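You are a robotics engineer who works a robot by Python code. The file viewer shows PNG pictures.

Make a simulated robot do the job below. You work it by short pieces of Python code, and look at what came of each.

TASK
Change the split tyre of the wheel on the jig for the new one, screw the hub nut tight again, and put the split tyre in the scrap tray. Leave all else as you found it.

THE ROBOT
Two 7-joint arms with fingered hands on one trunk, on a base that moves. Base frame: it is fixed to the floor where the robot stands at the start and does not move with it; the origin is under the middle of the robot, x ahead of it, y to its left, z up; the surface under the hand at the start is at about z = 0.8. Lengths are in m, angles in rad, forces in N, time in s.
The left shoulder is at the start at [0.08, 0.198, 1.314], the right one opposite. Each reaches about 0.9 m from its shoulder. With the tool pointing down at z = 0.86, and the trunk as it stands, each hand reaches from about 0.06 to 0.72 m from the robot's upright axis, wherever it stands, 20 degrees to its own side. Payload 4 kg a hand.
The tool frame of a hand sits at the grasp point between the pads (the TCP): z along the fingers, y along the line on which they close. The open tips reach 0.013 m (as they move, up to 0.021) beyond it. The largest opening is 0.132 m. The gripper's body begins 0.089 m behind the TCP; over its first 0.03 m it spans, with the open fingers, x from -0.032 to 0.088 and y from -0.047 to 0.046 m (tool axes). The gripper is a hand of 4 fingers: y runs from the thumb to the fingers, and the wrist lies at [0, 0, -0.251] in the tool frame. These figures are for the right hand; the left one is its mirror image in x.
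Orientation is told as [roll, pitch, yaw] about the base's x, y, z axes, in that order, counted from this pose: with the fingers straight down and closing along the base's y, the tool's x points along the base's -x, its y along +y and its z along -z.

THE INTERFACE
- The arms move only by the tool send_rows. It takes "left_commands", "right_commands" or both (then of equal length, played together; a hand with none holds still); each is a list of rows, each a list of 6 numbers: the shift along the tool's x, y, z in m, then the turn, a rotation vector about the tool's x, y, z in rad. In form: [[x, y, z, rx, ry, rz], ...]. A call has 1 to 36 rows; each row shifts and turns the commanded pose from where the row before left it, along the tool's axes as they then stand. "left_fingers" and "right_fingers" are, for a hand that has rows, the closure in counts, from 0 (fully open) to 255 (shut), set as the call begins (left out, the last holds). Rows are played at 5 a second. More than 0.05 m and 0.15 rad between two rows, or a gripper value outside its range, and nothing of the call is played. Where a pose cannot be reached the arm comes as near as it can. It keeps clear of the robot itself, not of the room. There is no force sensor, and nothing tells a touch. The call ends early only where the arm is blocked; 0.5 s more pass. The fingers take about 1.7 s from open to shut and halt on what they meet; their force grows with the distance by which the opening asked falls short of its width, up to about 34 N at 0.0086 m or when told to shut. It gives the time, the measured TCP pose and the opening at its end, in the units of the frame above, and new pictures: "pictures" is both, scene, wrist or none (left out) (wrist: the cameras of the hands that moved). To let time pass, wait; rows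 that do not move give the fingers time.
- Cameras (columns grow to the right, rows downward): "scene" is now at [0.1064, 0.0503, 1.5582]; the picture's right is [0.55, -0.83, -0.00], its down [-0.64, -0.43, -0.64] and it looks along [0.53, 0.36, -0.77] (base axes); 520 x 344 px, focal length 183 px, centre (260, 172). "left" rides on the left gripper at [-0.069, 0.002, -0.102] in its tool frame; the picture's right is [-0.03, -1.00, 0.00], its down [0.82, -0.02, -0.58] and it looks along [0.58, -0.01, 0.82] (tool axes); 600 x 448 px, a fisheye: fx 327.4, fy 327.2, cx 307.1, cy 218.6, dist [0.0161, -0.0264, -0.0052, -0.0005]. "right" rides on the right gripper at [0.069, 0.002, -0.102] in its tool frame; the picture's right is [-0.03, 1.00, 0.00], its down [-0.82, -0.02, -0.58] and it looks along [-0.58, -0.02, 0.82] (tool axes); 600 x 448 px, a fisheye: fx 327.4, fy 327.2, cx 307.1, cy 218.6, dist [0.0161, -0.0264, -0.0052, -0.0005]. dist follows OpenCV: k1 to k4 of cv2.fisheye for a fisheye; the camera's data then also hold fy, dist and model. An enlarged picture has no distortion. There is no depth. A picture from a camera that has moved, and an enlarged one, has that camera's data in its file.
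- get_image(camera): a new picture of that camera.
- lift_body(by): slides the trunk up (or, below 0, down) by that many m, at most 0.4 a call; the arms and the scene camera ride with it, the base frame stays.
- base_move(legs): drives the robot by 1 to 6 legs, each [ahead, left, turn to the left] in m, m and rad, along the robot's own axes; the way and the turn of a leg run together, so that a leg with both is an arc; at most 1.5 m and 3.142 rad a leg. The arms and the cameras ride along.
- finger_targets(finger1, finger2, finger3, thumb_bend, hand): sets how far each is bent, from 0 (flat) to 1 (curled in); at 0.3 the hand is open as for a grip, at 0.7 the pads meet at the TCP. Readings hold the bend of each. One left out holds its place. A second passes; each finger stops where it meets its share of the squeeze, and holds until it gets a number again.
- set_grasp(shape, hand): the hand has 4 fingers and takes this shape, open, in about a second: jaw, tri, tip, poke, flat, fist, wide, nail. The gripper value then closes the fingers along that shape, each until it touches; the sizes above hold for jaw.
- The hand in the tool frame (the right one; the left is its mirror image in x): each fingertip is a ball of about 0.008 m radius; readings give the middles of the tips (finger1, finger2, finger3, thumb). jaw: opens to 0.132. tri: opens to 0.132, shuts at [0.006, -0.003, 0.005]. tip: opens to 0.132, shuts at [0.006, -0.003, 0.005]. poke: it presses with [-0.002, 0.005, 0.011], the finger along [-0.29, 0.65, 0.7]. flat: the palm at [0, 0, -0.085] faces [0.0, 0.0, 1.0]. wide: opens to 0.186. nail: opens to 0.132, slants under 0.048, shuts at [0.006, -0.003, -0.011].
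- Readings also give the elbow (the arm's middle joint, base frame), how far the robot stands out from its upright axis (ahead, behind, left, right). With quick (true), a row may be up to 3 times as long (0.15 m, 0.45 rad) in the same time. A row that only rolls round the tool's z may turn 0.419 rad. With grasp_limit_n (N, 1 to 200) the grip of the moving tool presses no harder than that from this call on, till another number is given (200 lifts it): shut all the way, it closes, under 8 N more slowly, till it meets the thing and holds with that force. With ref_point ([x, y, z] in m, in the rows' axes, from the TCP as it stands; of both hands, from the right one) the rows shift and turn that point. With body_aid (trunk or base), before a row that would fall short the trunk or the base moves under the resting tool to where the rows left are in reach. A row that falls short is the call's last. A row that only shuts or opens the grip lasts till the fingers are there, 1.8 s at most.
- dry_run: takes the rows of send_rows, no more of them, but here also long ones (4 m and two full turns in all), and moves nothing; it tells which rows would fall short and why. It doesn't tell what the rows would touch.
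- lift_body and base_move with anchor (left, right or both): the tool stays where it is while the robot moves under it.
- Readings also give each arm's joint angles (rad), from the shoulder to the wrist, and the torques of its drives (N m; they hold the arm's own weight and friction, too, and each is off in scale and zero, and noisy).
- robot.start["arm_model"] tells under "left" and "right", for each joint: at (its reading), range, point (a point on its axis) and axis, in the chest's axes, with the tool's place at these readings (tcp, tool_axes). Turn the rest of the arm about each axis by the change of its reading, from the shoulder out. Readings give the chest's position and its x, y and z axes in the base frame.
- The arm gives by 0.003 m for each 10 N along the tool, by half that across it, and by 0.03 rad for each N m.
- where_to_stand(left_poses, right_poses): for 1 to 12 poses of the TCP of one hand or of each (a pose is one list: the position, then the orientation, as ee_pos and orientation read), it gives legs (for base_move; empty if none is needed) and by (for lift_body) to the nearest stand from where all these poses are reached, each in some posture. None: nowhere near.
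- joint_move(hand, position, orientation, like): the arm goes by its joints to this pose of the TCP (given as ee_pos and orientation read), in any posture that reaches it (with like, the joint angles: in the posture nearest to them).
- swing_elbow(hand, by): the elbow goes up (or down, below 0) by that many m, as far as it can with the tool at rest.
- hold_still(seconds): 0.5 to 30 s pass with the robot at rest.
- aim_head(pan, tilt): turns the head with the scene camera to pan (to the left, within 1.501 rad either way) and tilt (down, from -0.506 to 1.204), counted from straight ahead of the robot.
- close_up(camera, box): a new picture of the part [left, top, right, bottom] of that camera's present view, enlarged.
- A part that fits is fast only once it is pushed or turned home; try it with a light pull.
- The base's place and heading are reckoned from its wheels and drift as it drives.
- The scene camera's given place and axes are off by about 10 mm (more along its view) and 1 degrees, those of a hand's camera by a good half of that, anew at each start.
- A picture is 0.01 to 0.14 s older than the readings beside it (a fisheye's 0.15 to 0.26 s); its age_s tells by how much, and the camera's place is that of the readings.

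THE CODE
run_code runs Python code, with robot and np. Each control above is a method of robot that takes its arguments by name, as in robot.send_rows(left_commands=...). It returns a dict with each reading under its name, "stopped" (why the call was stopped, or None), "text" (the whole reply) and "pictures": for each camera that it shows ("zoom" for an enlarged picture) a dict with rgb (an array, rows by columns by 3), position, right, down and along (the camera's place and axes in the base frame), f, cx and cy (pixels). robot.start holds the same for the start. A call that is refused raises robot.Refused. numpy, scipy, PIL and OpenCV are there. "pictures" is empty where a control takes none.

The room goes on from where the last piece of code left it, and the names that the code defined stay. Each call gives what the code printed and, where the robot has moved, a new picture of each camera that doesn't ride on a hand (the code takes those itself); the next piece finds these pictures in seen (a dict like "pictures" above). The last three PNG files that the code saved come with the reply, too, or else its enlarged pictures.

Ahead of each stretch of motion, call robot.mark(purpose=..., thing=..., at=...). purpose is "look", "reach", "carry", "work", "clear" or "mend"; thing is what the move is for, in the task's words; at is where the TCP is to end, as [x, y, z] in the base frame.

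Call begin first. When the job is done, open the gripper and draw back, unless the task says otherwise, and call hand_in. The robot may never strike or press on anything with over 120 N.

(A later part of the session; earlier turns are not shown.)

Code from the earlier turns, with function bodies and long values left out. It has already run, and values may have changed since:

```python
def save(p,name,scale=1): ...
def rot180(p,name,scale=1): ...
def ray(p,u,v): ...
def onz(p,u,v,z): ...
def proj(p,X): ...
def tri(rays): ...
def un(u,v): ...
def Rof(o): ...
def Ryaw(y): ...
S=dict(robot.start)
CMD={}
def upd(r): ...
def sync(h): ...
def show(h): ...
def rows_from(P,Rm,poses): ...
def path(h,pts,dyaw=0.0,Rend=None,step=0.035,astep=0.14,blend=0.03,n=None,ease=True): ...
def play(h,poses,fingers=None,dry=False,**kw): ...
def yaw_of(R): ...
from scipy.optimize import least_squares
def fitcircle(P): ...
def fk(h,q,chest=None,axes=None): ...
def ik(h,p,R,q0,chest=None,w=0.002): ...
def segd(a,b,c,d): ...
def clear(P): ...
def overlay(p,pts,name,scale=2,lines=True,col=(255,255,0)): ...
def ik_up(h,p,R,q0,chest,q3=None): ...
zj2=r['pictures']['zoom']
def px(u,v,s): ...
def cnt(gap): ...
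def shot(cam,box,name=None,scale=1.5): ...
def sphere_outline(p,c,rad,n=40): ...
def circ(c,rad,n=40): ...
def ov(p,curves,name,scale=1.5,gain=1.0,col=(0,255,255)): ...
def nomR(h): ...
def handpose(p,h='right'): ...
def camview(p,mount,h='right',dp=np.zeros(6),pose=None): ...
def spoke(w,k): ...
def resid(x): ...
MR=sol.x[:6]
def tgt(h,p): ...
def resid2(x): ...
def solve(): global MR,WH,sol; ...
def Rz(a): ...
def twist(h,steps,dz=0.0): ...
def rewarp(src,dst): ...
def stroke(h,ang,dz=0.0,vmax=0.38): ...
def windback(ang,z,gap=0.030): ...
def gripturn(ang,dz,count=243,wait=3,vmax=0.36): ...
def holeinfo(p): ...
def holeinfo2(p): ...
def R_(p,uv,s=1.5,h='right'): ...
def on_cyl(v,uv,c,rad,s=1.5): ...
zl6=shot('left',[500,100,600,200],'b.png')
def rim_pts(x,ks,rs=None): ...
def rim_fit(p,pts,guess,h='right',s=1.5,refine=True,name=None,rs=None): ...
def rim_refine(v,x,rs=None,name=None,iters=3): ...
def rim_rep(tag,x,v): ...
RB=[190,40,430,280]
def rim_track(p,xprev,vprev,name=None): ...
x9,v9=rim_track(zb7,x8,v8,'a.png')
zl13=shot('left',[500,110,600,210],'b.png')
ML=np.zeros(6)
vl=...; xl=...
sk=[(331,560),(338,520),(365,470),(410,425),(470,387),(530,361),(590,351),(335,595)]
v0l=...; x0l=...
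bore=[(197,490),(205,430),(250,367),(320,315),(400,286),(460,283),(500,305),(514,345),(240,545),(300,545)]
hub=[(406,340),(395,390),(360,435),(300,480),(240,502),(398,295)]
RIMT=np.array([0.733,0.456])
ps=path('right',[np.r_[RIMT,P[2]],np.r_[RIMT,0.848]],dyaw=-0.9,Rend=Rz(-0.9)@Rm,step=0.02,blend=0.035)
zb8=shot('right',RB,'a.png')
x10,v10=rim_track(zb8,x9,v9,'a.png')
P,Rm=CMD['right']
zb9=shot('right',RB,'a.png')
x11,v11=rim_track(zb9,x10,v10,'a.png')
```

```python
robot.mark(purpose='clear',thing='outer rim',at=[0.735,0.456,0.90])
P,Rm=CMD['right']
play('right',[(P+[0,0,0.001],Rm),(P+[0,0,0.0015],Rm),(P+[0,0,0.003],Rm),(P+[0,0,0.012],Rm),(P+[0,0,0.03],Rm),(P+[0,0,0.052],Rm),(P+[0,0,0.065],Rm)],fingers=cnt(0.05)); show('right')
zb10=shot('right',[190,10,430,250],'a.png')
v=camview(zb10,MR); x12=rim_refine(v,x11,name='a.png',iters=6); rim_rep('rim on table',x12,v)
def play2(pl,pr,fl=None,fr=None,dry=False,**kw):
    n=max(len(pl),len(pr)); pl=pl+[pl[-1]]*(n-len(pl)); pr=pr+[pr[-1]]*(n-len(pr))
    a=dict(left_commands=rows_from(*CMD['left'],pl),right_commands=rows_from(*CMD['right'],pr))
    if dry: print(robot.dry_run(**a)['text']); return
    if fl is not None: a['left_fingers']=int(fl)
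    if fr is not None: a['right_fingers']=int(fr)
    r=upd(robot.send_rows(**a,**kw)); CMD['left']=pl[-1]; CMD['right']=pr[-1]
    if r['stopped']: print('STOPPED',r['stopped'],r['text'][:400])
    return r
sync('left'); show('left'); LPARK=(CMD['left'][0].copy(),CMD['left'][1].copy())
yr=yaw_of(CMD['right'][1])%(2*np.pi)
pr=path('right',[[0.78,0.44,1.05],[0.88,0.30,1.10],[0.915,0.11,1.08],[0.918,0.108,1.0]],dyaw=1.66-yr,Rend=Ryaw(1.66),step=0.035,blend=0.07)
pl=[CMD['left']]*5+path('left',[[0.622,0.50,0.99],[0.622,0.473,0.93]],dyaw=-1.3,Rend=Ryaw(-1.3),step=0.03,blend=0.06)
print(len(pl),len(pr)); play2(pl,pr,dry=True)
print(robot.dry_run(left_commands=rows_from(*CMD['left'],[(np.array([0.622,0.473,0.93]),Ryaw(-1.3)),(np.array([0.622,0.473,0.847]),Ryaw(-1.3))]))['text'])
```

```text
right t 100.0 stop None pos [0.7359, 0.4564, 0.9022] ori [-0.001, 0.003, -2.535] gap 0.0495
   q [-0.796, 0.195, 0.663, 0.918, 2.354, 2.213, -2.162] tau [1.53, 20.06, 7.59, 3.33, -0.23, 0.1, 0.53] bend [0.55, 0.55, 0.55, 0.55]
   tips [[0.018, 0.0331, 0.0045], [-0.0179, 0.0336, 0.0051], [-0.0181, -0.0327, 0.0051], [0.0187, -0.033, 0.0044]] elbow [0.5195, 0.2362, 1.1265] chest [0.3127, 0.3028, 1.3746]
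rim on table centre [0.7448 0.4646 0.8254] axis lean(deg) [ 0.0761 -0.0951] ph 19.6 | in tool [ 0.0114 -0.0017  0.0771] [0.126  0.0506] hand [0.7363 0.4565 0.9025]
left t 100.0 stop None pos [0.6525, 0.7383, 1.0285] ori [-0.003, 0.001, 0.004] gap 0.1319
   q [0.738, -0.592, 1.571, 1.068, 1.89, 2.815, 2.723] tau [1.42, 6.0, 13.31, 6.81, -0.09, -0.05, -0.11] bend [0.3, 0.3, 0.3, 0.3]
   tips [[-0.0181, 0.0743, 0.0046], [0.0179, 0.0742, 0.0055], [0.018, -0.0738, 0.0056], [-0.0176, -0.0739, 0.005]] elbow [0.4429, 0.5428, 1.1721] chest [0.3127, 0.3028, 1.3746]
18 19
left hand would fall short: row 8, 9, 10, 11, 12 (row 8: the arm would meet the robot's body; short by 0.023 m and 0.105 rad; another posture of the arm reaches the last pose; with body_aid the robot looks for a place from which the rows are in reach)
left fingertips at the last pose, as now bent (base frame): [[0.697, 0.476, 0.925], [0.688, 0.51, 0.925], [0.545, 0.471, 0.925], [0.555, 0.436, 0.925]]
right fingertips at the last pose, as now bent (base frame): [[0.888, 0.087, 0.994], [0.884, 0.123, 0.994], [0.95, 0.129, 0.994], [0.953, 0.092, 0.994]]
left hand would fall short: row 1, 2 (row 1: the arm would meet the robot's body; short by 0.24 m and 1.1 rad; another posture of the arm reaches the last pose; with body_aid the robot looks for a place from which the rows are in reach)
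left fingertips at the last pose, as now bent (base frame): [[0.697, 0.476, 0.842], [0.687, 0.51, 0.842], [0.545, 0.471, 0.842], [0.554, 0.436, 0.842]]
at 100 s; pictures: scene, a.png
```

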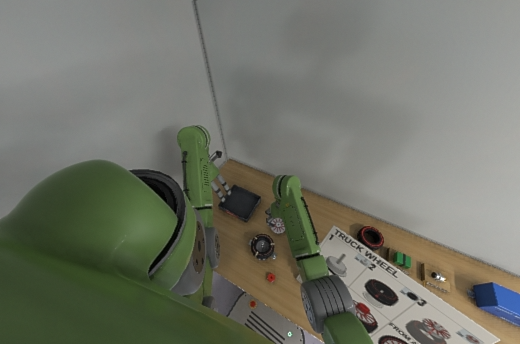

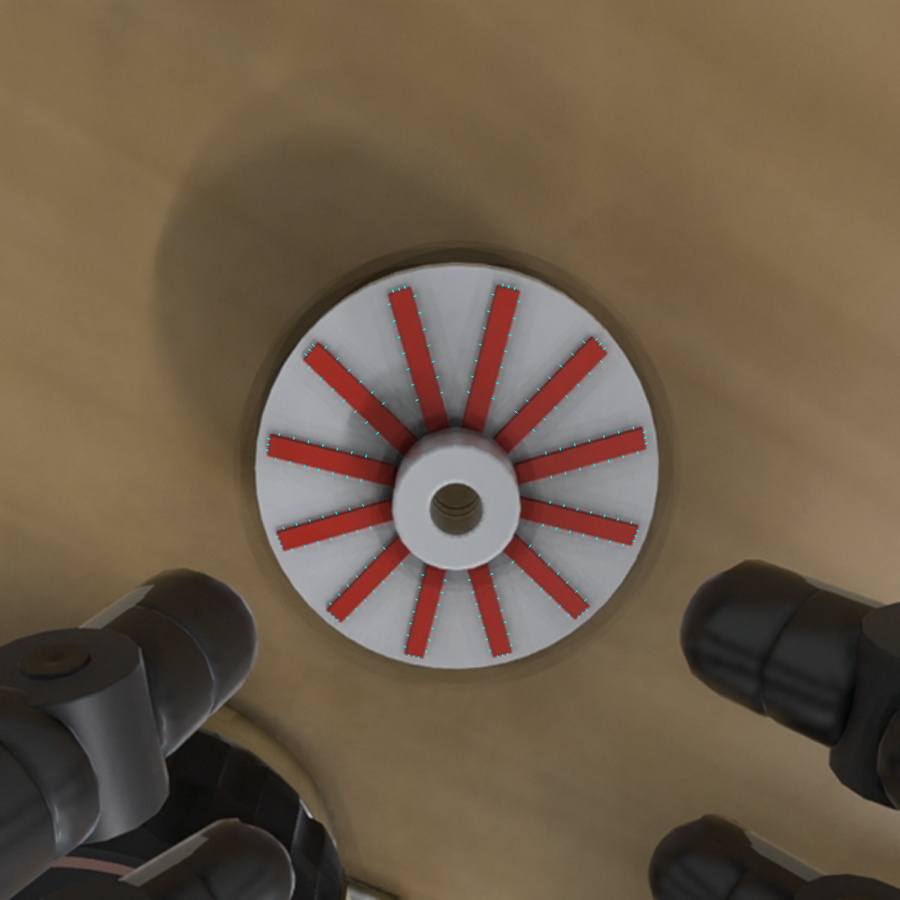

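```python
def dr(h,poses):
    t=robot.dry_run(**{h+'_commands':rows_from(*CMD[h],poses)})['text']; print(t.split('\n')[0])
for z in (0.93,0.905):
  for yw in (-1.3,-2.0):
    print(z,yw); dr('left',path('left',[[0.68,0.62,z],[0.622,0.473,z],[0.622,0.473,0.847]],dyaw=yw,Rend=Ryaw(yw),step=0.03,blend=0.02))
for z in (0.93,0.905,0.847): print(z,robot.where_to_stand(left_poses=[[0.622,0.473,z,0,0,-1.5]])['text'].replace('\n',' '))
for cz in (1.375,1.425):
  for z in (0.93,0.905,0.847):
    ch=[0.313,0.303,cz]; q,e=ik('left',np.array([0.622,0.473,z]),Ryaw(-1.5),np.array([0,-0.7,1.2,1.4,2.2,2.5,2.0]),ch); P,_=fk('left',q,ch); print(cz,z,q,round(e,4),P[2],P[3])
```

```text
0.93 -1.3
left hand would fall short: row 8 (row 8: the arm would meet the robot's body; short by 0.017 m and 0.052 rad; another posture of the arm reaches the last pose; with body_aid the robot looks for a place from which the rows are in reach)
0.93 -2.0
left hand would fall short: row 8 (row 8: the arm would meet the robot's body; short by 0.006 m and 0.035 rad; another posture of the arm reaches the last pose; with body_aid the robot looks for a place from which the rows are in reach)
0.905 -1.3
left hand would fall short: row 9 (row 9: the arm would meet the robot's body; short by 0.009 m and 0.035 rad; another posture of the arm reaches the last pose; with body_aid the robot looks for a place from which the rows are in reach)
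0.905 -2.0
left hand would fall short: row 9 (row 9: the arm would meet the robot's body; short by 0.009 m and 0.052 rad; another posture of the arm reaches the last pose; with body_aid the robot looks for a place from which the rows are in reach)
0.93 legs: [] by: 0.0
0.905 legs: [] by: 0.0
0.847 legs: [] by: 0.0
1.375 0.93 [-0.1161 -0.8948  1.0787  1.7329  2.1745  2.4771  2.3571] 0.0 [0.2588 0.5138 1.27  ] [0.3247 0.5064 1.1115]
1.375 0.905 [-0.1161 -0.8631  1.0029  1.7168  2.2585  2.3617  2.441 ] 0.0 [0.2622 0.5134 1.2659] [0.3211 0.5068 1.1046]
1.375 0.847 [-0.116  -0.8109  0.8881  1.6222  2.4237  2.1012  2.6061] 0.0 [0.268  0.5128 1.2594] [0.3168 0.5072 1.0947]
1.425 0.93 [-0.1161 -0.8398  0.9467  1.6834  2.3356  2.2464  2.5181] 0.0 [0.2647 0.5132 1.3129] [0.3184 0.5071 1.1498]
1.425 0.905 [-0.116  -0.8179  0.9009  1.6387  2.4036  2.1358  2.586 ] 0.0 [0.2672 0.5129 1.3102] [0.3169 0.5072 1.1459]
1.425 0.847 [-0.116  -0.7591  0.8139  1.5048  2.5328  1.8967  2.7151] 0.0001 [0.2741 0.5121 1.3032] [0.3192 0.507  1.1375]
at 100 s; pictures: scene
```

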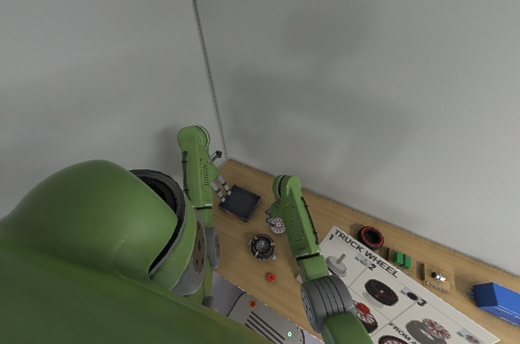

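```python
robot.mark(purpose='reach',thing='new tyre',at=[0.736,0.456,0.952])
r=upd(robot.lift_body(by=0.05)); print(r['stopped'],S['chest position'],S['trunk travel left (down, up)']); show('right'); show('left')
dzr=S['right_ee_pos'][2]-0.9022
CMD['right']=(CMD['right'][0]+[0,0,dzr],CMD['right'][1]); sync('left')
for z in (0.93,0.905):
  for yw in (-1.3,-2.0):
    print(z,yw); dr('left',path('left',[[0.66,0.58,z],[0.622,0.473,z],[0.622,0.473,0.847]],dyaw=yw,Rend=Ryaw(yw),step=0.03,blend=0.02))
```

```text
None [0.3153, 0.3027, 1.4208] [-0.832, 0.008]
right t 101.2 stop None pos [0.737, 0.4569, 0.9521] ori [0.001, 0.001, -2.535] gap 0.0495
   q [-0.796, 0.188, 0.693, 0.895, 2.353, 2.218, -2.166] tau [1.81, 18.64, 7.4, 4.9, -0.26, 0.12, 0.5] bend [0.55, 0.55, 0.55, 0.55]
   tips [[0.018, 0.0331, 0.0045], [-0.0179, 0.0336, 0.0051], [-0.0181, -0.0327, 0.0051], [0.0187, -0.033, 0.0044]] elbow [0.5204, 0.2372, 1.1783] chest [0.3153, 0.3027, 1.4208]
left t 101.2 stop None pos [0.6535, 0.7385, 1.077] ori [-0.003, 0.001, 0.004] gap 0.1319
   q [0.738, -0.593, 1.592, 1.056, 1.871, 2.834, 2.704] tau [0.96, 5.95, 13.43, 6.4, -0.18, 0.03, -0.15] bend [0.3, 0.3, 0.3, 0.3]
   tips [[-0.0181, 0.0743, 0.0046], [0.0179, 0.0742, 0.0055], [0.018, -0.0738, 0.0056], [-0.0176, -0.0739, 0.005]] elbow [0.4404, 0.5426, 1.2198] chest [0.3153, 0.3027, 1.4208]
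0.93 -1.3
left hand would fall short: row 10 (row 10: the arm would meet the robot's body; short by 0.008 m and 0.035 rad; another posture of the arm reaches the last pose; with body_aid the robot looks for a place from which the rows are in reach)
0.93 -2.0
left hand would fall short: row 11 (row 11: the arm would meet the robot's body; short by 0.027 m and 0.14 rad; another posture of the arm reaches the last pose; with body_aid the robot looks for a place from which the rows are in reach)
0.905 -1.3
every row is in reach
0.905 -2.0
left hand would fall short: row 11 (row 11: the arm would meet the robot's body; short by 0.008 m and 0.035 rad; another posture of the arm reaches the last pose; with body_aid the robot looks for a place from which the rows are in reach)
at 101 s; pictures: scene
```

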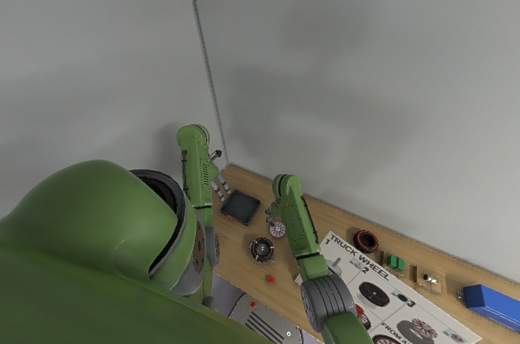

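```python
def clr():
    P,_=fk('right',S['right_joint angles']); return round(clear(P),3)
yr=yaw_of(CMD['right'][1])%(2*np.pi)
pr=path('right',[[0.80,0.43,1.05],[0.89,0.30,1.08],[0.915,0.11,1.05],[0.918,0.108,0.98]],dyaw=1.66-yr,Rend=Ryaw(1.66),step=0.035,blend=0.07)
q=np.array(S['right_joint angles'])
out=[]
for p_,R_m in pr:
    q,e=ik('right',p_,R_m,q); P,_=fk('right',q); out.append((round(clear(P),3),round(e,3)))
print(out)
t=robot.dry_run(right_commands=rows_from(*CMD['right'],pr))['text']; print(t)
if t.startswith('every') and min(o[0] for o in out)>0.1:
    robot.mark(purpose='reach',thing='new tyre',at=[0.918,0.108,0.98])
    play('right',pr,fingers=cnt(0.122)); show('right'); print(clr())
    zt1=shot('right',[190,0,430,240],'a.png')
    zt2=shot('scene',[300,190,430,320],'b.png',2)
```

```text
[(np.float64(0.162), np.float64(0.0)), (np.float64(0.158), np.float64(0.0)), (np.float64(0.153), np.float64(0.0)), (np.float64(0.146), np.float64(0.0)), (np.float64(0.137), np.float64(0.0)), (np.float64(0.129), np.float64(0.0)), (np.float64(0.128), np.float64(0.0)), (np.float64(0.134), np.float64(0.0)), (np.float64(0.144), np.float64(0.0)), (np.float64(0.157), np.float64(0.0)), (np.float64(0.166), np.float64(0.0)), (np.float64(0.16), np.float64(0.0)), (np.float64(0.155), np.float64(0.0)), (np.float64(0.147), np.float64(0.0)), (np.float64(0.127), np.float64(0.0)), (np.float64(0.113), np.float64(0.0)), (np.float64(0.107), np.float64(0.0))]
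every row is in reach
right fingertips at the last pose, as now bent (base frame): [[0.888, 0.087, 0.975], [0.885, 0.123, 0.975], [0.951, 0.128, 0.976], [0.954, 0.092, 0.975]]
right t 105.0 stop None pos [0.9213, 0.1051, 0.9797] ori [-0.004, 0.001, 1.658] gap 0.1231
   q [0.002, 0.44, 0.414, 0.99, 2.285, 2.325, -0.939] tau [2.26, 21.16, 7.5, 5.15, -0.16, -0.06, 0.36] bend [0.33, 0.33, 0.33, 0.33]
   tips [[0.0181, 0.0689, 0.0055], [-0.018, 0.0694, 0.005], [-0.0182, -0.0689, 0.005], [0.0181, -0.068, 0.0062]] elbow [0.6126, 0.1038, 1.1837] chest [0.3138, 0.3018, 1.4207]
0.107
at 105 s; pictures: scene, a.png, b.png
```

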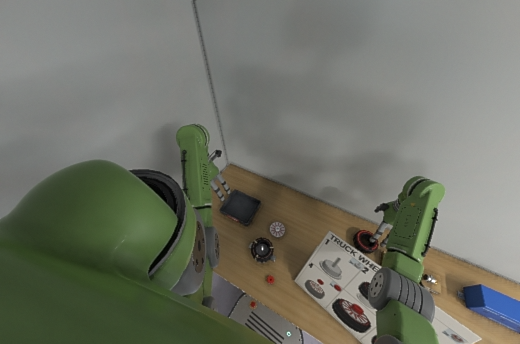

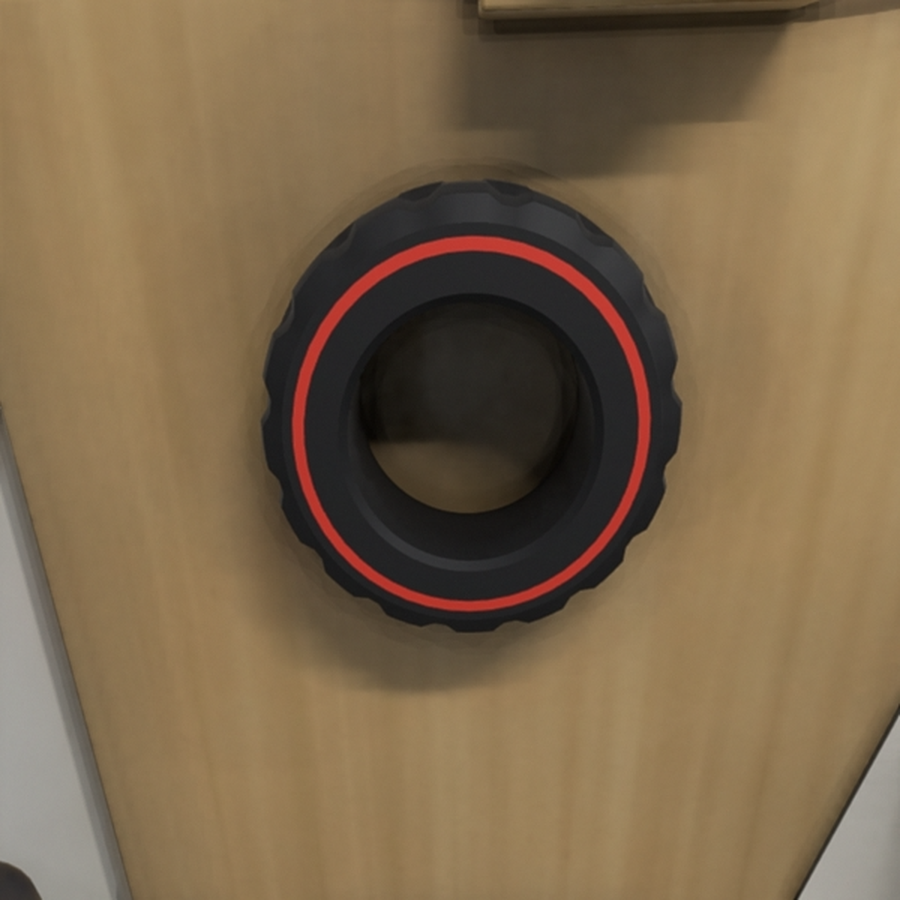

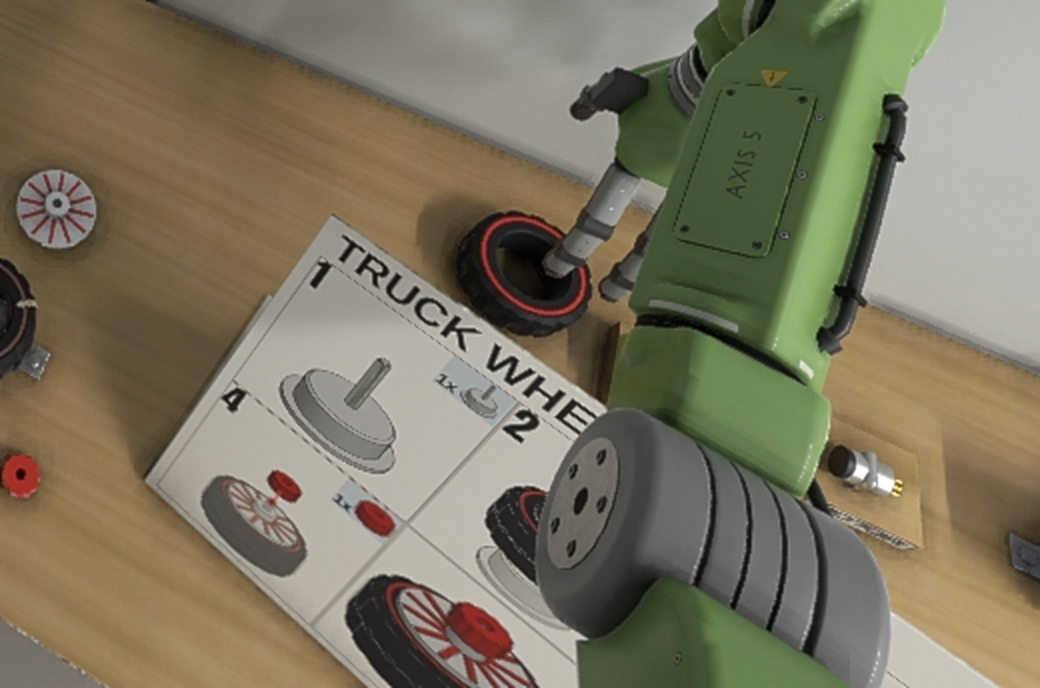

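```python
def ring_pts(p,lo=0.25):
    im=np.asarray(p['rgb']).astype(float); red=(im[...,0]-0.5*(im[...,1]+im[...,2]))/(im.sum(2)+1)
    m=(red>lo)&(im[...,0]>70); ys,xs=np.nonzero(m); return np.c_[xs,ys].astype(float)
def back(v,uv,z):
    d=np.outer((uv[:,0]-v['cx'])/v['f'],v['right'])+np.outer((uv[:,1]-v['cy'])/v['f'],v['down'])+v['along']
    return v['position']+d*((z-v['position'][2])/d[:,2])[:,None]
v=camview(zt1,MR); uv=ring_pts(zt1)
for z in (0.838,0.842,0.846): print(z,fitcircle(back(v,uv,z)))
# the same ring on the old tyre gives its true radius
v0=camview(zj2,MR); oldring=[(450,243),(300,290),(200,420),(176,540),(215,670),(330,770),(450,797),(570,770),(690,650),(724,540),(700,410),(600,285)]
for z in (0.857,0.859): print('old',z,fitcircle([onz(v0,*px(a,b,1.5),z) for a,b in oldring]))
print('wall',onz(v,*px(0,410,1.5),0.801),onz(v,*px(120,895,1.5),0.801),'sheet foot',onz(v,*px(898,705,1.5),0.801),onz(v,*px(797,898,1.5),0.801),'block',onz(v,*px(480,18,1.5),0.801))
robot.mark(purpose='reach',thing='new tyre',at=[0.92,0.106,0.98])
r=upd(robot.swing_elbow(hand='right',by=0.08)); show('right'); print(clr())
```

```text
0.838 (array([0.9223, 0.0942]), np.float64(0.04089390441092761), np.float64(0.0009407547492747744))
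0.842 (array([0.9224, 0.0932]), np.float64(0.0402211632927356), np.float64(0.0009252784964913432))
0.846 (array([0.9225, 0.0923]), np.float64(0.039548422174543366), np.float64(0.0009098022437079123))
old 0.857 (array([0.6207, 0.4727]), np.float64(0.040185292151620755), np.float64(0.00023416890626156667))
old 0.859 (array([0.6201, 0.4727]), np.float64(0.03988097921404214), np.float64(0.00023239560503771634))
wall [1.0494 0.1032 0.801 ] [1.0378 0.2717 0.801 ] sheet foot [0.7795 0.1734 0.801 ] [0.79   0.2533 0.801 ] block [0.9265 0.0134 0.801 ]
right t 106.4 stop None pos [0.9218, 0.1053, 0.9799] ori [-0.002, 0.001, 1.659] gap 0.1231
   q [0.0, 0.297, 1.002, 0.297, 2.512, 1.941, -0.714] tau [1.93, 20.62, 7.4, 4.44, -0.16, 0.02, 0.54] bend [0.33, 0.33, 0.33, 0.33]
   tips [[0.0181, 0.0689, 0.0055], [-0.018, 0.0694, 0.005], [-0.0182, -0.0689, 0.005], [0.0181, -0.068, 0.0062]] elbow [0.613, 0.1051, 1.261] chest [0.3137, 0.3021, 1.4322]
0.158
at 106 s; pictures: scene
```

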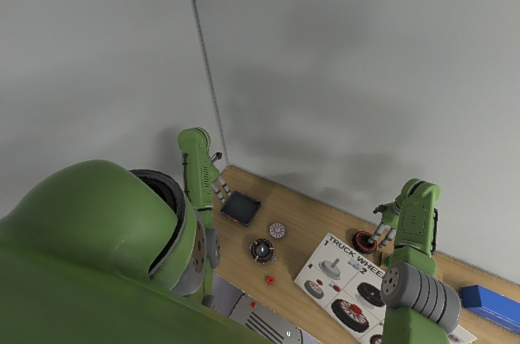

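```python
b=v['e']-CMD['right'][0]; print(b)
TN=np.array([0.9224,0.093])-b[:2]
robot.mark(purpose='reach',thing='new tyre',at=[0.922,0.093,0.831])
ps=path('right',[np.r_[TN,0.94],np.r_[TN,0.875]],step=0.022,blend=0.03)
print(robot.dry_run(right_commands=rows_from(*CMD['right'],ps+[(np.r_[TN,0.831],ps[-1][1])]))['text'])
play('right',ps); show('right'); print(clr())
zt3=shot('right',[150,20,470,340],'a.png'); v=camview(zt3,MR); uv=ring_pts(zt3)
for z in (0.84,0.843): print(z,fitcircle(back(v,uv,z)),v['e'])
zt4=shot('scene',[300,190,430,320],'b.png',2)
```

```text
[ 0.0042 -0.0022 -0.0002]
every row is in reach
right fingertips at the last pose, as now bent (base frame): [[0.853, 0.071, 0.825], [0.849, 0.107, 0.825], [0.987, 0.119, 0.827], [0.991, 0.082, 0.825]]
right t 108.2 stop None pos [0.9229, 0.0954, 0.8767] ori [0.0, 0.001, 1.658] gap 0.1231
   q [0.023, 0.449, 0.597, 0.323, 2.653, 1.632, -0.595] tau [2.19, 21.83, 6.83, 4.64, -0.12, -0.01, 0.58] bend [0.33, 0.33, 0.33, 0.33]
   tips [[0.0181, 0.0689, 0.0055], [-0.018, 0.0694, 0.005], [-0.0182, -0.0689, 0.005], [0.0181, -0.068, 0.0062]] elbow [0.6283, 0.0983, 1.2254] chest [0.3137, 0.3009, 1.4297]
0.099
0.84 (array([0.9217, 0.0957]), np.float64(0.0408567664660904), np.float64(0.0009696351456257283)) [0.9231 0.095  0.8765]
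0.843 (array([0.9219, 0.0942]), np.float64(0.03996707779811444), np.float64(0.0009485205671662137)) [0.9231 0.095  0.8765]
at 108 s; pictures: scene, a.png, b.png
```

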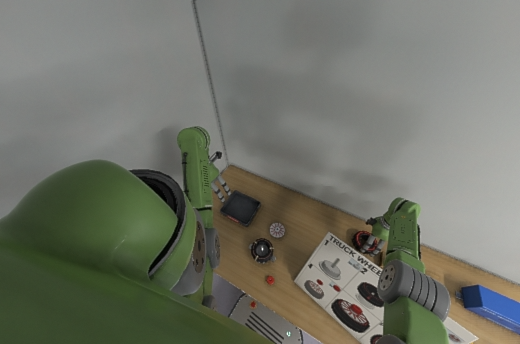

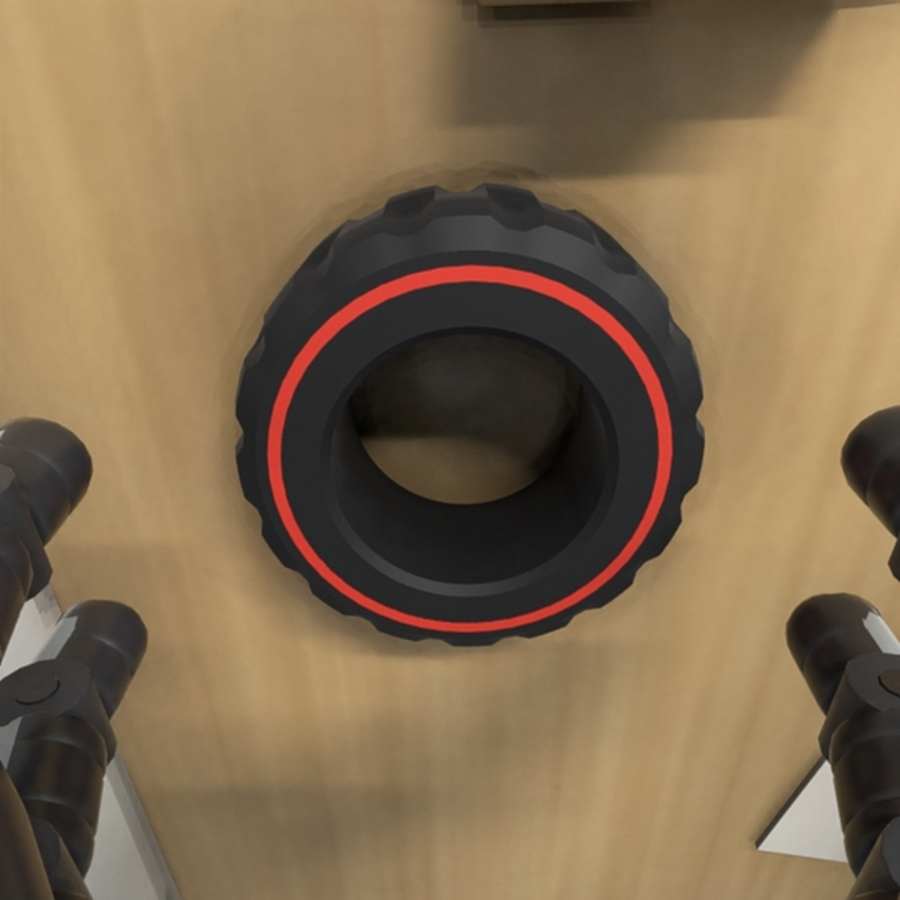

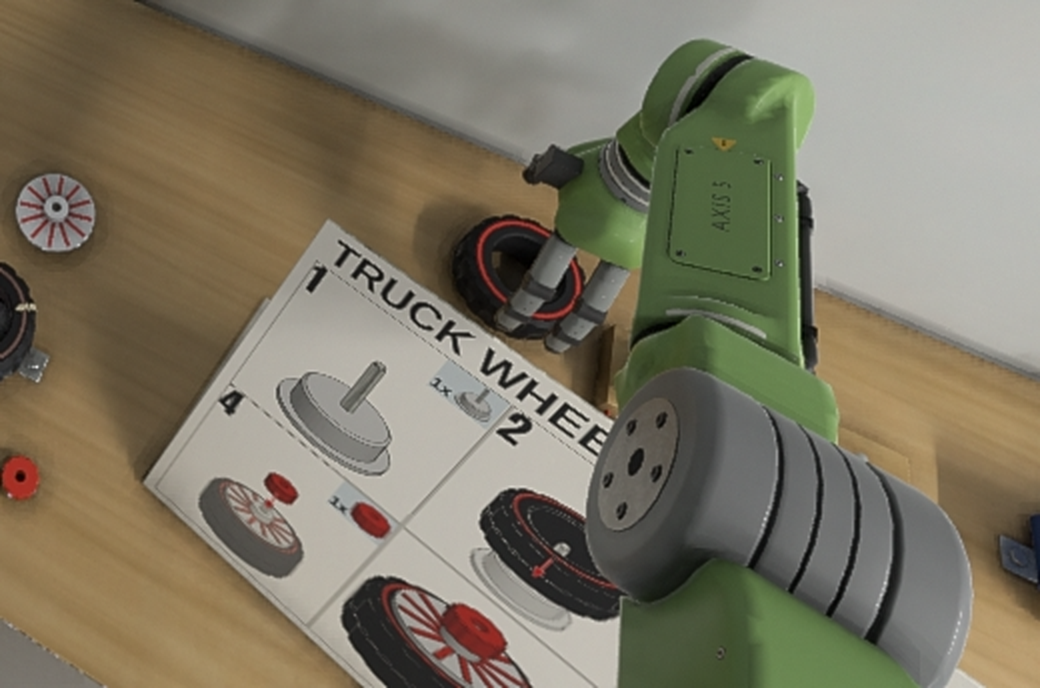

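```python
P,Rm=CMD['right']; T2=P[:2]+[-0.0012,-0.001]
ps=path('right',[np.r_[T2,0.830]],step=0.014)
play('right',ps); show('right'); print(clr())
if clr()>0.055 and not S['stopped']:
    play('right',[CMD['right']]*4,fingers=cnt(0.080)); show('right'); print(clr())
TB=[130,30,490,350]
zt5=shot('right',TB,'a.png')
zt6=shot('scene',[300,190,430,320],'b.png',2)
```

```text
right t 110.0 stop None pos [0.9186, 0.0947, 0.8294] ori [0.0, 0.001, 1.658] gap 0.1231
   q [0.024, 0.578, 0.354, 0.298, 2.723, 1.457, -0.527] tau [1.85, 22.92, 6.96, 3.33, -0.29, -0.04, 0.51] bend [0.33, 0.33, 0.33, 0.33]
   tips [[0.0181, 0.0689, 0.0055], [-0.018, 0.0694, 0.005], [-0.0182, -0.0689, 0.005], [0.0181, -0.068, 0.0062]] elbow [0.6395, 0.0975, 1.2205] chest [0.3136, 0.301, 1.4297]
0.079
right t 112.8 stop None pos [0.919, 0.0945, 0.8296] ori [-0.001, 0.003, 1.658] gap 0.0855
   q [0.024, 0.581, 0.353, 0.297, 2.723, 1.456, -0.525] tau [1.6, 23.91, 7.43, 4.27, -0.18, -0.13, 0.5] bend [0.45, 0.44, 0.43, 0.45]
   tips [[0.0181, 0.0489, 0.0054], [-0.0175, 0.0513, 0.0056], [-0.0169, -0.0525, 0.0051], [0.0192, -0.0529, 0.0062]] elbow [0.6428, 0.0952, 1.2173] chest [0.3136, 0.301, 1.4296]
0.08
at 113 s; pictures: scene, a.png, b.png
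```

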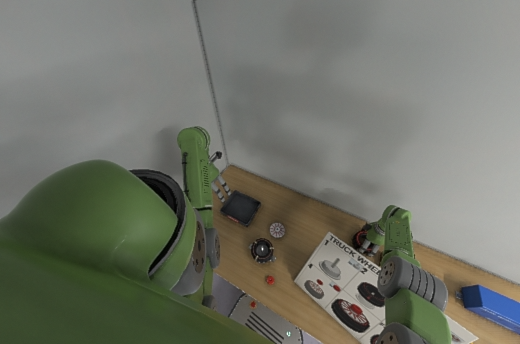

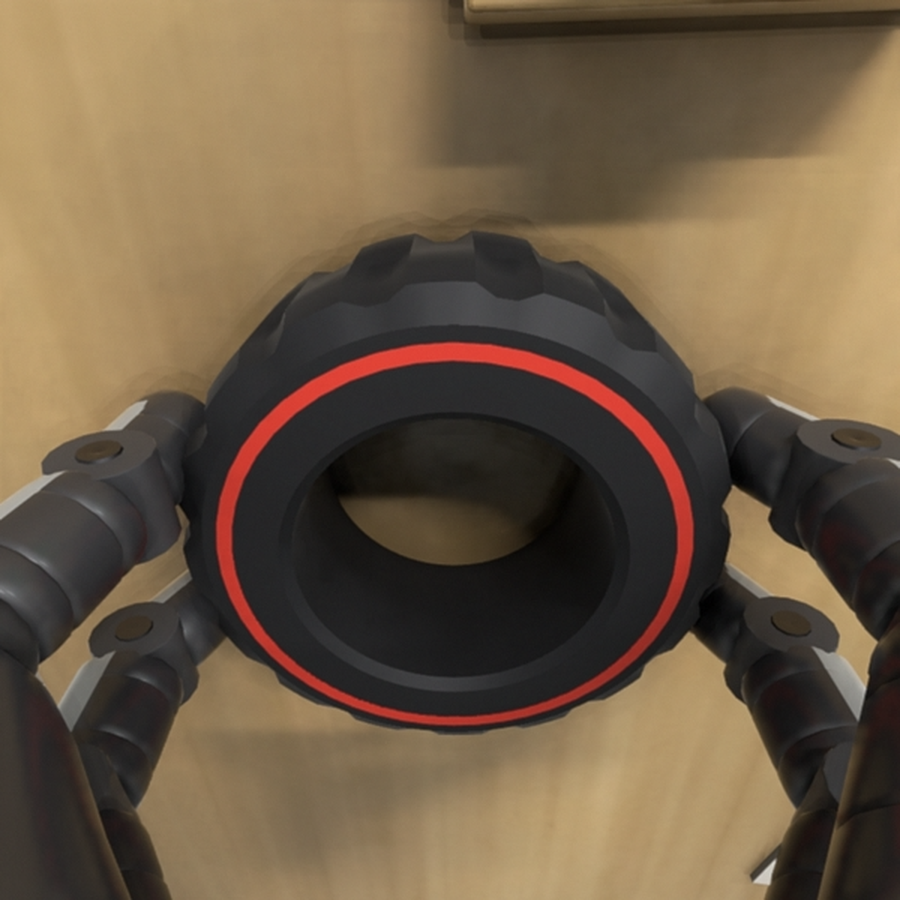

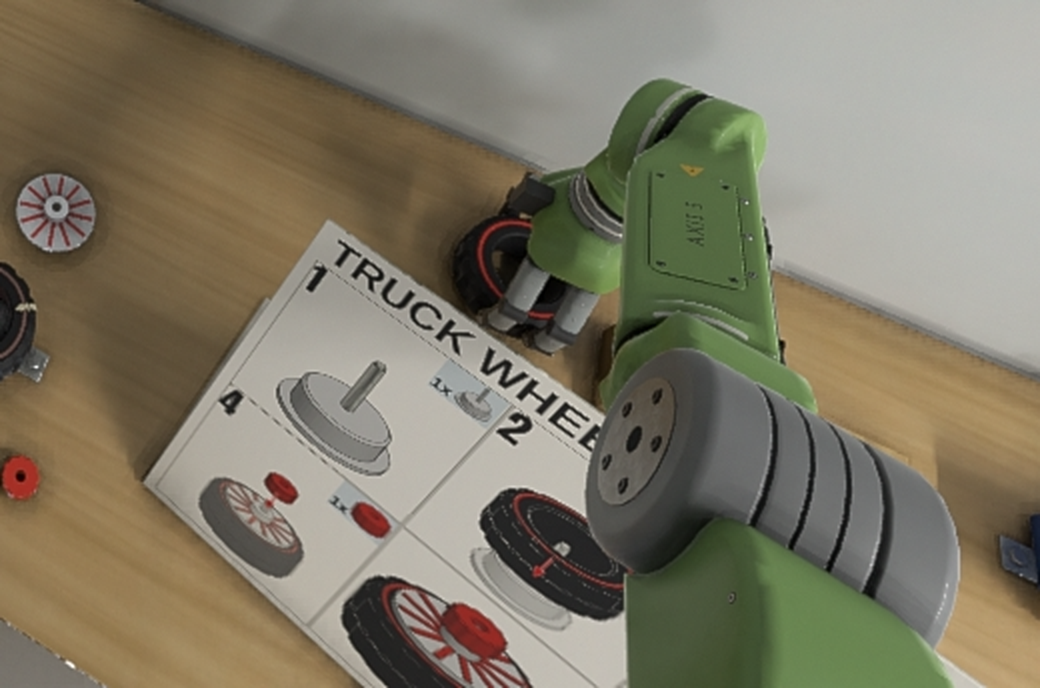

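```python
robot.mark(purpose='carry',thing='new tyre',at=[0.90,0.10,1.15])
P,Rm=CMD['right']
ps=path('right',[P+[0,0,0.15],[0.90,0.11,1.15]],step=0.03,blend=0.06)
play('right',ps); show('right'); print(clr())
zt7=shot('right',TB,'a.png')
if abs(S['right_finger_gap']-0.085)<0.006 and not S['stopped']:
    robot.mark(purpose='reach',thing='split tyre',at=[0.583,0.768,1.077])
    r=upd(robot.base_move(legs=[[-0.07,0.03,0]])); print(r['stopped'],S['robot x, y, heading']); show('left'); show('right')
    sync('left'); sync('right')
    zl15=shot('left',[440,0,600,160],'b.png')
```

```text
right t 115.9 stop None pos [0.902, 0.1076, 1.1516] ori [-0.001, 0.001, 1.658] gap 0.0855
   q [-0.002, 0.283, 1.401, 0.267, 2.126, 2.539, -1.096] tau [2.47, 21.25, 6.85, 4.17, -0.19, -0.05, 0.45] bend [0.45, 0.44, 0.43, 0.45]
   tips [[0.0181, 0.0489, 0.0054], [-0.0175, 0.0513, 0.0056], [-0.0169, -0.0525, 0.0051], [0.0192, -0.0529, 0.0062]] elbow [0.604, 0.105, 1.3257] chest [0.3141, 0.3015, 1.4308]
0.202
None [0.2417, 0.3311, 0.005]
left t 117.5 stop None pos [0.5762, 0.7719, 1.0789] ori [-0.003, -0.003, 0.006] gap 0.1319
   q [0.742, -0.581, 1.532, 1.096, 1.89, 2.815, 2.719] tau [0.82, 6.19, 13.12, 6.62, -0.12, -0.07, -0.11] bend [0.3, 0.3, 0.3, 0.3]
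   tips [[-0.0181, 0.0743, 0.0046], [0.0179, 0.0742, 0.0055], [0.018, -0.0738, 0.0056], [-0.0176, -0.0739, 0.005]] elbow [0.3658, 0.5748, 1.2217] chest [0.237, 0.3334, 1.4304]
right t 117.5 stop None pos [0.8271, 0.1416, 1.1561] ori [-0.007, 0.003, 1.663] gap 0.0854
   q [-0.002, 0.283, 1.401, 0.265, 2.128, 2.539, -1.096] tau [2.06, 20.12, 7.67, 4.45, -0.27, -0.14, 0.59] bend [0.45, 0.44, 0.43, 0.45]
   tips [[0.0181, 0.0489, 0.0054], [-0.0175, 0.0513, 0.0056], [-0.0169, -0.0525, 0.0051], [0.0192, -0.0529, 0.0062]] elbow [0.5289, 0.137, 1.3263] chest [0.237, 0.3334, 1.4304]
at 118 s; pictures: scene, a.png, b.png
```

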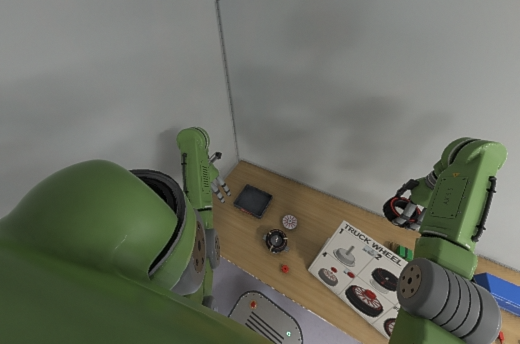

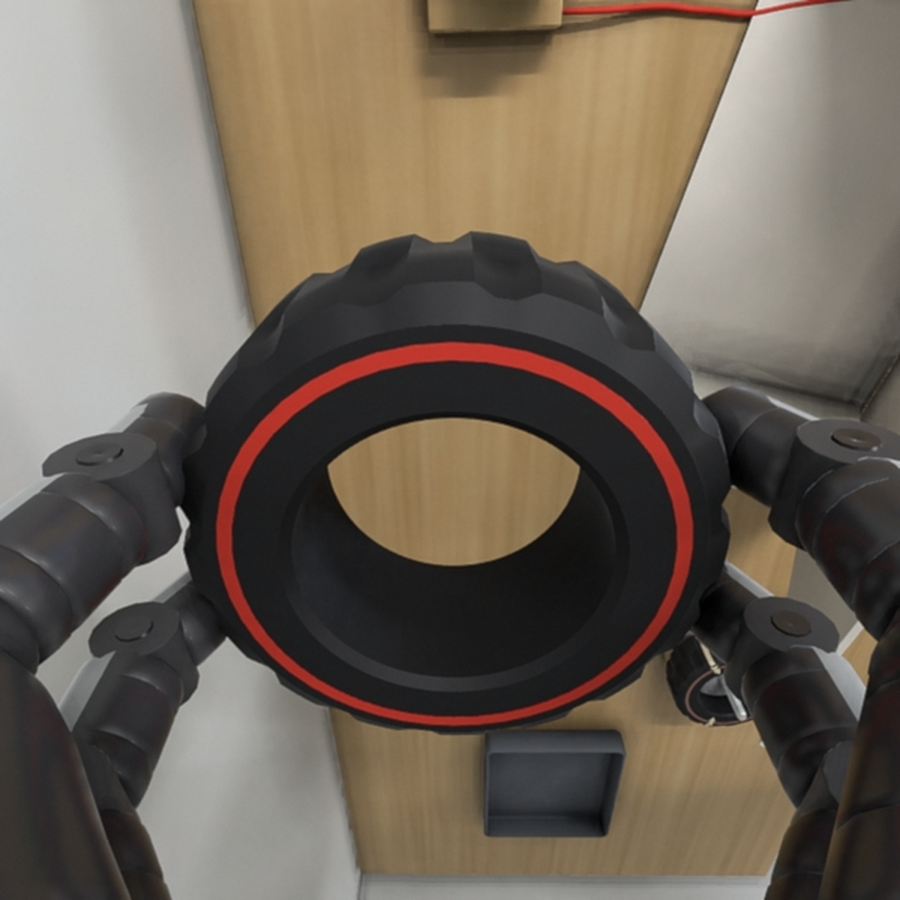

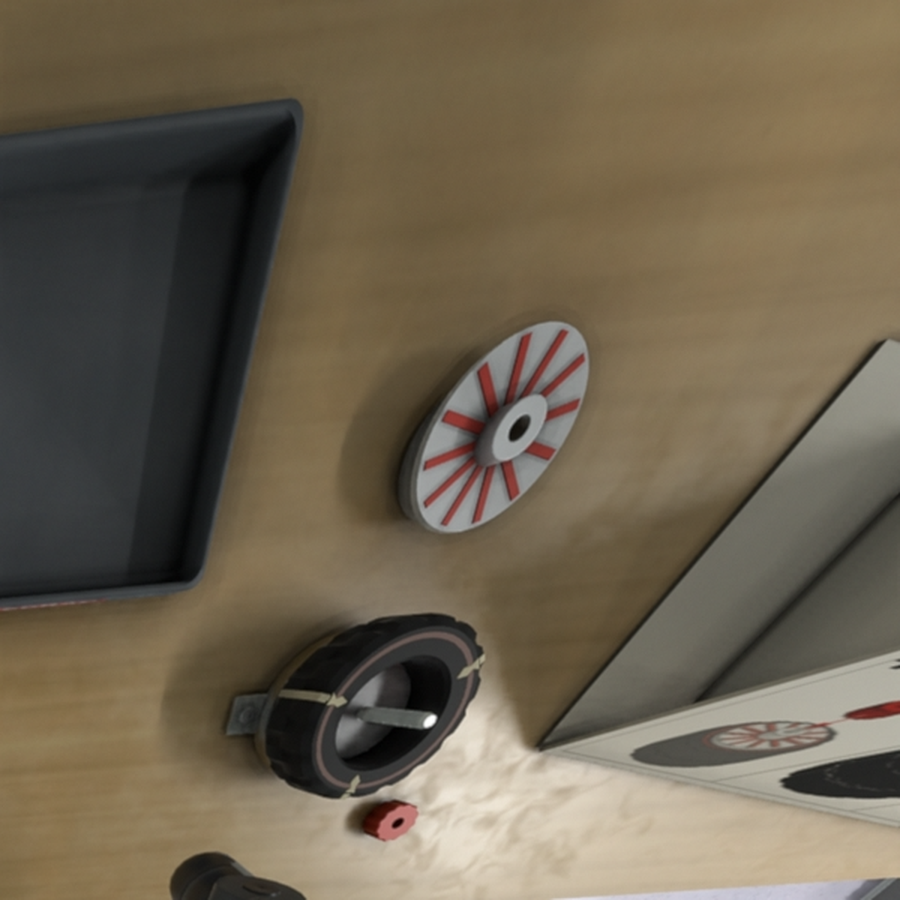

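```python
zlo=shot('left',[100,60,520,330]); 
tl=np.array([[-0.018,0.074,0.005],[0.018,0.074,0.005],[0.018,-0.074,0.005],[-0.018,-0.074,0.005]])
v=camview(zlo,ML,'left'); ov(v,[sphere_outline(v,v['e']+v['Rt']@t,0.008) for t in tl],'a.png',gain=1.5)
pl=path('left',[[0.615,0.52,0.96],[0.622,0.473,0.925]],dyaw=-1.3,Rend=Ryaw(-1.3),step=0.032,blend=0.06)
t=robot.dry_run(left_commands=rows_from(*CMD['left'],pl+[(np.array([0.622,0.473,0.847]),Ryaw(-1.3))]))['text']; print(t)
if t.startswith('every'):
    robot.mark(purpose='reach',thing='split tyre',at=[0.622,0.473,0.925])
    play('left',pl,fingers=cnt(0.122)); show('left'); show('right')
    zl16=shot('left',[150,0,470,320],'b.png')
```

```text
every row is in reach
left fingertips at the last pose, as now bent (base frame): [[0.701, 0.473, 0.841], [0.691, 0.508, 0.841], [0.548, 0.468, 0.842], [0.558, 0.433, 0.842]]
left t 121.4 stop None pos [0.6241, 0.4705, 0.9246] ori [-0.001, 0.001, -1.297] gap 0.1204
   q [-0.195, -0.515, 0.833, 1.527, 2.274, 2.337, 2.738] tau [1.66, 4.37, 10.79, 7.17, -0.12, 0.01, -0.16] bend [0.33, 0.33, 0.33, 0.34]
   tips [[-0.0179, 0.0685, 0.005], [0.0183, 0.0694, 0.0048], [0.0173, -0.0691, 0.0051], [-0.0179, -0.0698, 0.0054]] elbow [0.324, 0.5266, 1.128] chest [0.2442, 0.3307, 1.4222]
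right t 121.4 stop None pos [0.8313, 0.1379, 1.1518] ori [0.0, 0.0, 1.662] gap 0.0855
   q [-0.002, 0.297, 1.419, 0.243, 2.112, 2.559, -1.112] tau [2.2, 21.49, 7.16, 4.82, -0.2, -0.11, 0.51] bend [0.45, 0.44, 0.43, 0.45]
   tips [[0.0181, 0.0489, 0.0054], [-0.0175, 0.0513, 0.0056], [-0.0169, -0.0525, 0.0051], [0.0192, -0.0529, 0.0062]] elbow [0.5328, 0.1342, 1.3223] chest [0.2442, 0.3307, 1.4222]
at 121 s; pictures: scene, a.png, b.png
```

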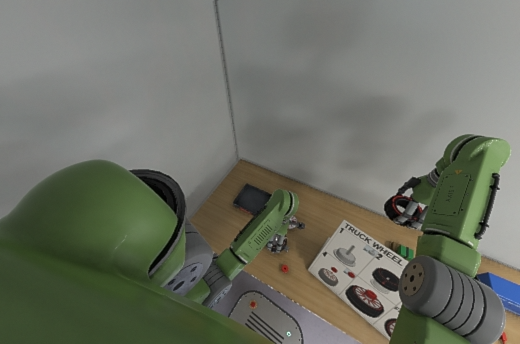

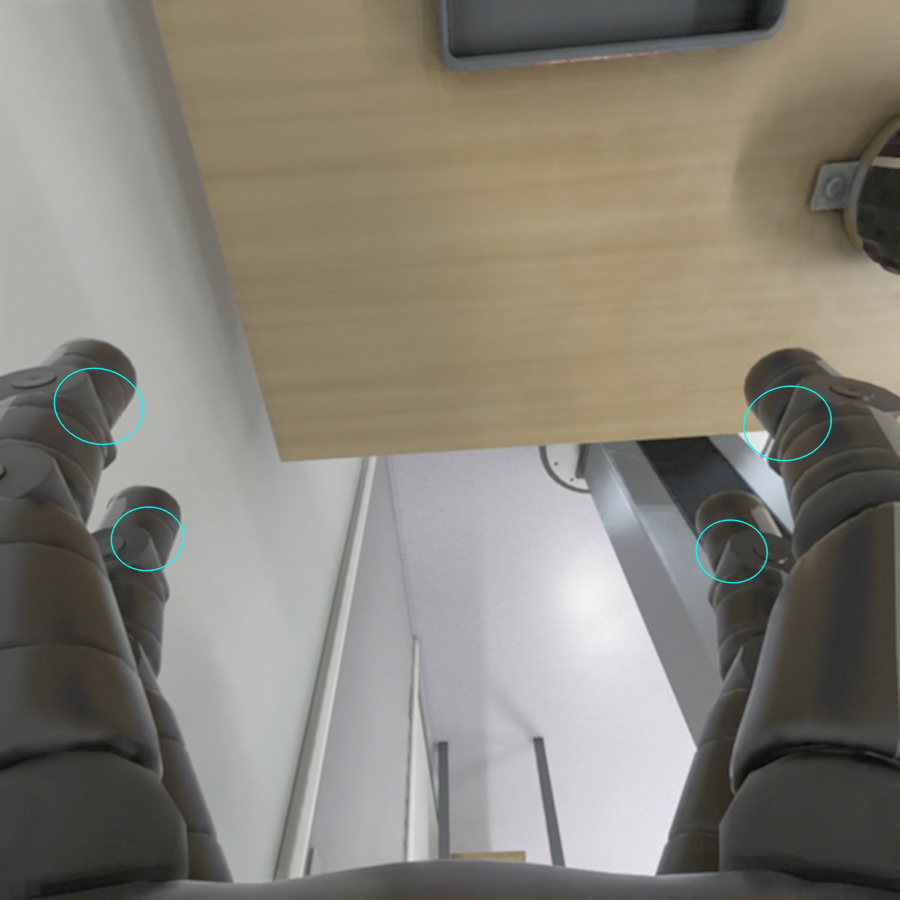

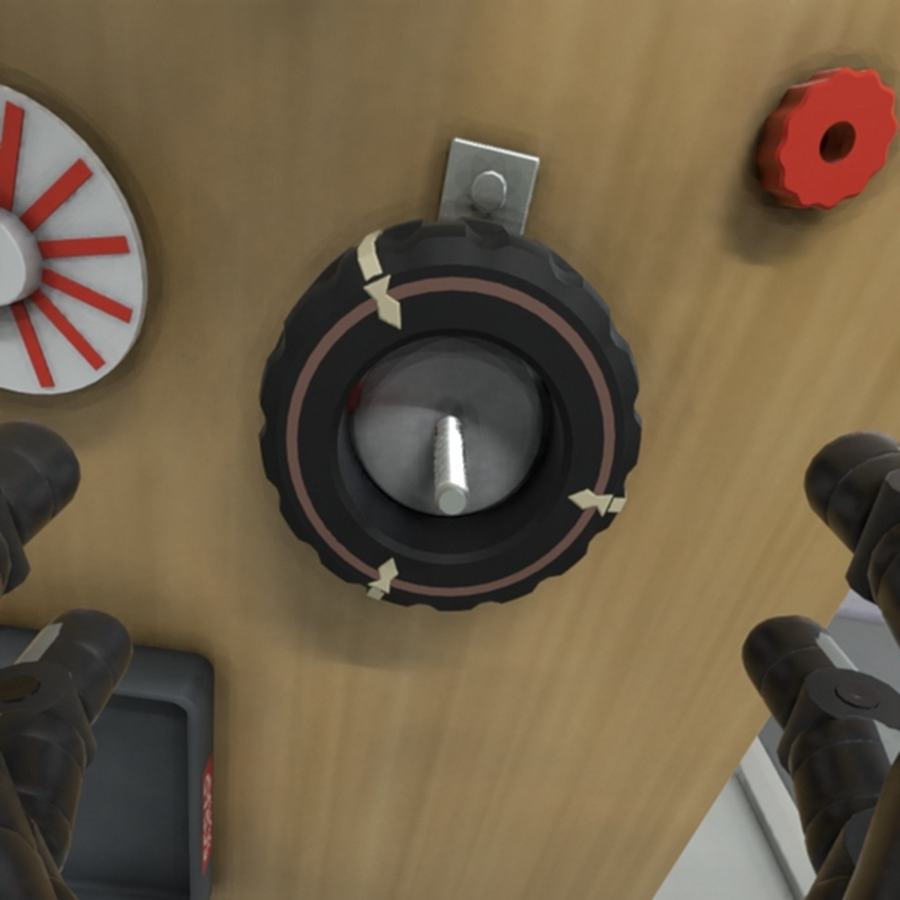

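```python
TIPL=[((92,377),0),((144,518),1),((732,522),2),((789,385),3)]
sp6=[(419,335),(496,343),(533,394),(521,468),(321,368),(238,438),(190,516),(298,630),(379,603),(463,546)]
v=camview(zl6,np.zeros(6),'left'); Pw=np.array([onz(v,*px(u,w,1.5),x0l[2]) for u,w in sp6]); ks6=np.round((np.arctan2(Pw[:,1]-x0l[1],Pw[:,0]-x0l[0])-np.radians(10))/(np.pi/6))
ring16=[(450,284),(370,305),(313,365),(292,440),(305,510),(350,565),(450,592),(520,578),(580,530),(609,440),(590,365),(530,305)]
def resL(x):
    m=x[:6]; o=np.r_[x[6:8],0]; out=[m[:3]/0.004,m[3:]/0.01,x[6:8]/0.004,x[8:11]/0.0012,x[11:14]/0.0012]
    v=camview(zlo,m,'left')
    for uv,k in TIPL: out.append((proj(v,v['e']+v['Rt']@tl[k])[0]-px(*uv,1.5))/2)
    v=camview(zl6,m,'left',dp=np.r_[x[8:11],0,0,0])
    out.append(((proj(v,rim_pts(np.array([0.6213,0.472,0.862,0,0,np.radians(10)]),ks6))-np.array([px(*u,1.5) for u in sp6]))/1.5).ravel())
    out.append((proj(v,[0.6213,0.472,x[14]])[0]-px(433,528,1.5))/1.5)
    v=camview(zl16,m,'left',dp=np.r_[x[11:14],0,0,0])
    out.append((proj(v,o+[0.6213,0.472,x[14]])[0]-px(453,501,1.5))/2)
    out.append((proj(v,o+[0.6145,0.4062,0.8041])[0]-px(540,157,1.5))/2)
    out.append((proj(v,o+[0.5476,0.3807,0.816])[0]-px(838,142,1.5))/3)
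    Q=back(v,np.array([px(*u,1.5) for u in ring16]),0.858); out.append((np.linalg.norm(Q[:,:2]-o[:2]-[0.6213,0.472],axis=1)-0.040)/0.0006)
    return np.concatenate(out)
sl=least_squares(resL,np.r_[np.zeros(14),0.8845],x_scale=0.001); print(sl.cost,len(sl.fun),sl.x); ML=sl.x[:6]; OFF=sl.x[6:8]
v=camview(zl16,ML,'left'); c,rad,_=fitcircle(back(v,np.array([px(*u,1.5) for u in ring16]),0.858)); print(c,rad,'hand',v['e'],'cmd',CMD['left'][0])
```

```text
11.45491354351726 62 [ 0.0058  0.0001 -0.0019  0.0109  0.0061  0.0105 -0.0001  0.0005 -0.0005
 -0.0003  0.0003  0.     -0.     -0.0007  0.883 ]
[0.6211 0.4729] 0.040225388345765195 hand [0.6249 0.4706 0.9241] cmd [0.622 0.473 0.925]
at 121 s; pictures: none, as the robot has not moved
```

```python
P,Rm=CMD['left']; TO=P[:2]+(c-v['e'][:2])
robot.mark(purpose='reach',thing='split tyre',at=[0.621,0.473,0.848])
play('left',path('left',[np.r_[TO,0.90],np.r_[TO,0.849]],step=0.018,blend=0.02)); show('left')
LB=[130,10,490,330]
zl17=shot('left',LB,'a.png')
```

```text
left t 123.3 stop None pos [0.6205, 0.4721, 0.8489] ori [-0.001, 0.001, -1.297] gap 0.1204
   q [-0.194, -0.422, 0.602, 1.477, 2.461, 2.033, 2.923] tau [1.31, 3.97, 9.9, 7.24, -0.02, -0.11, -0.14] bend [0.33, 0.33, 0.33, 0.34]
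   tips [[-0.0179, 0.0685, 0.005], [0.0183, 0.0694, 0.0048], [0.0173, -0.0691, 0.0051], [-0.0179, -0.0698, 0.0054]] elbow [0.3148, 0.5295, 1.1111] chest [0.2443, 0.3307, 1.4222]
at 123 s; pictures: scene, a.png
```

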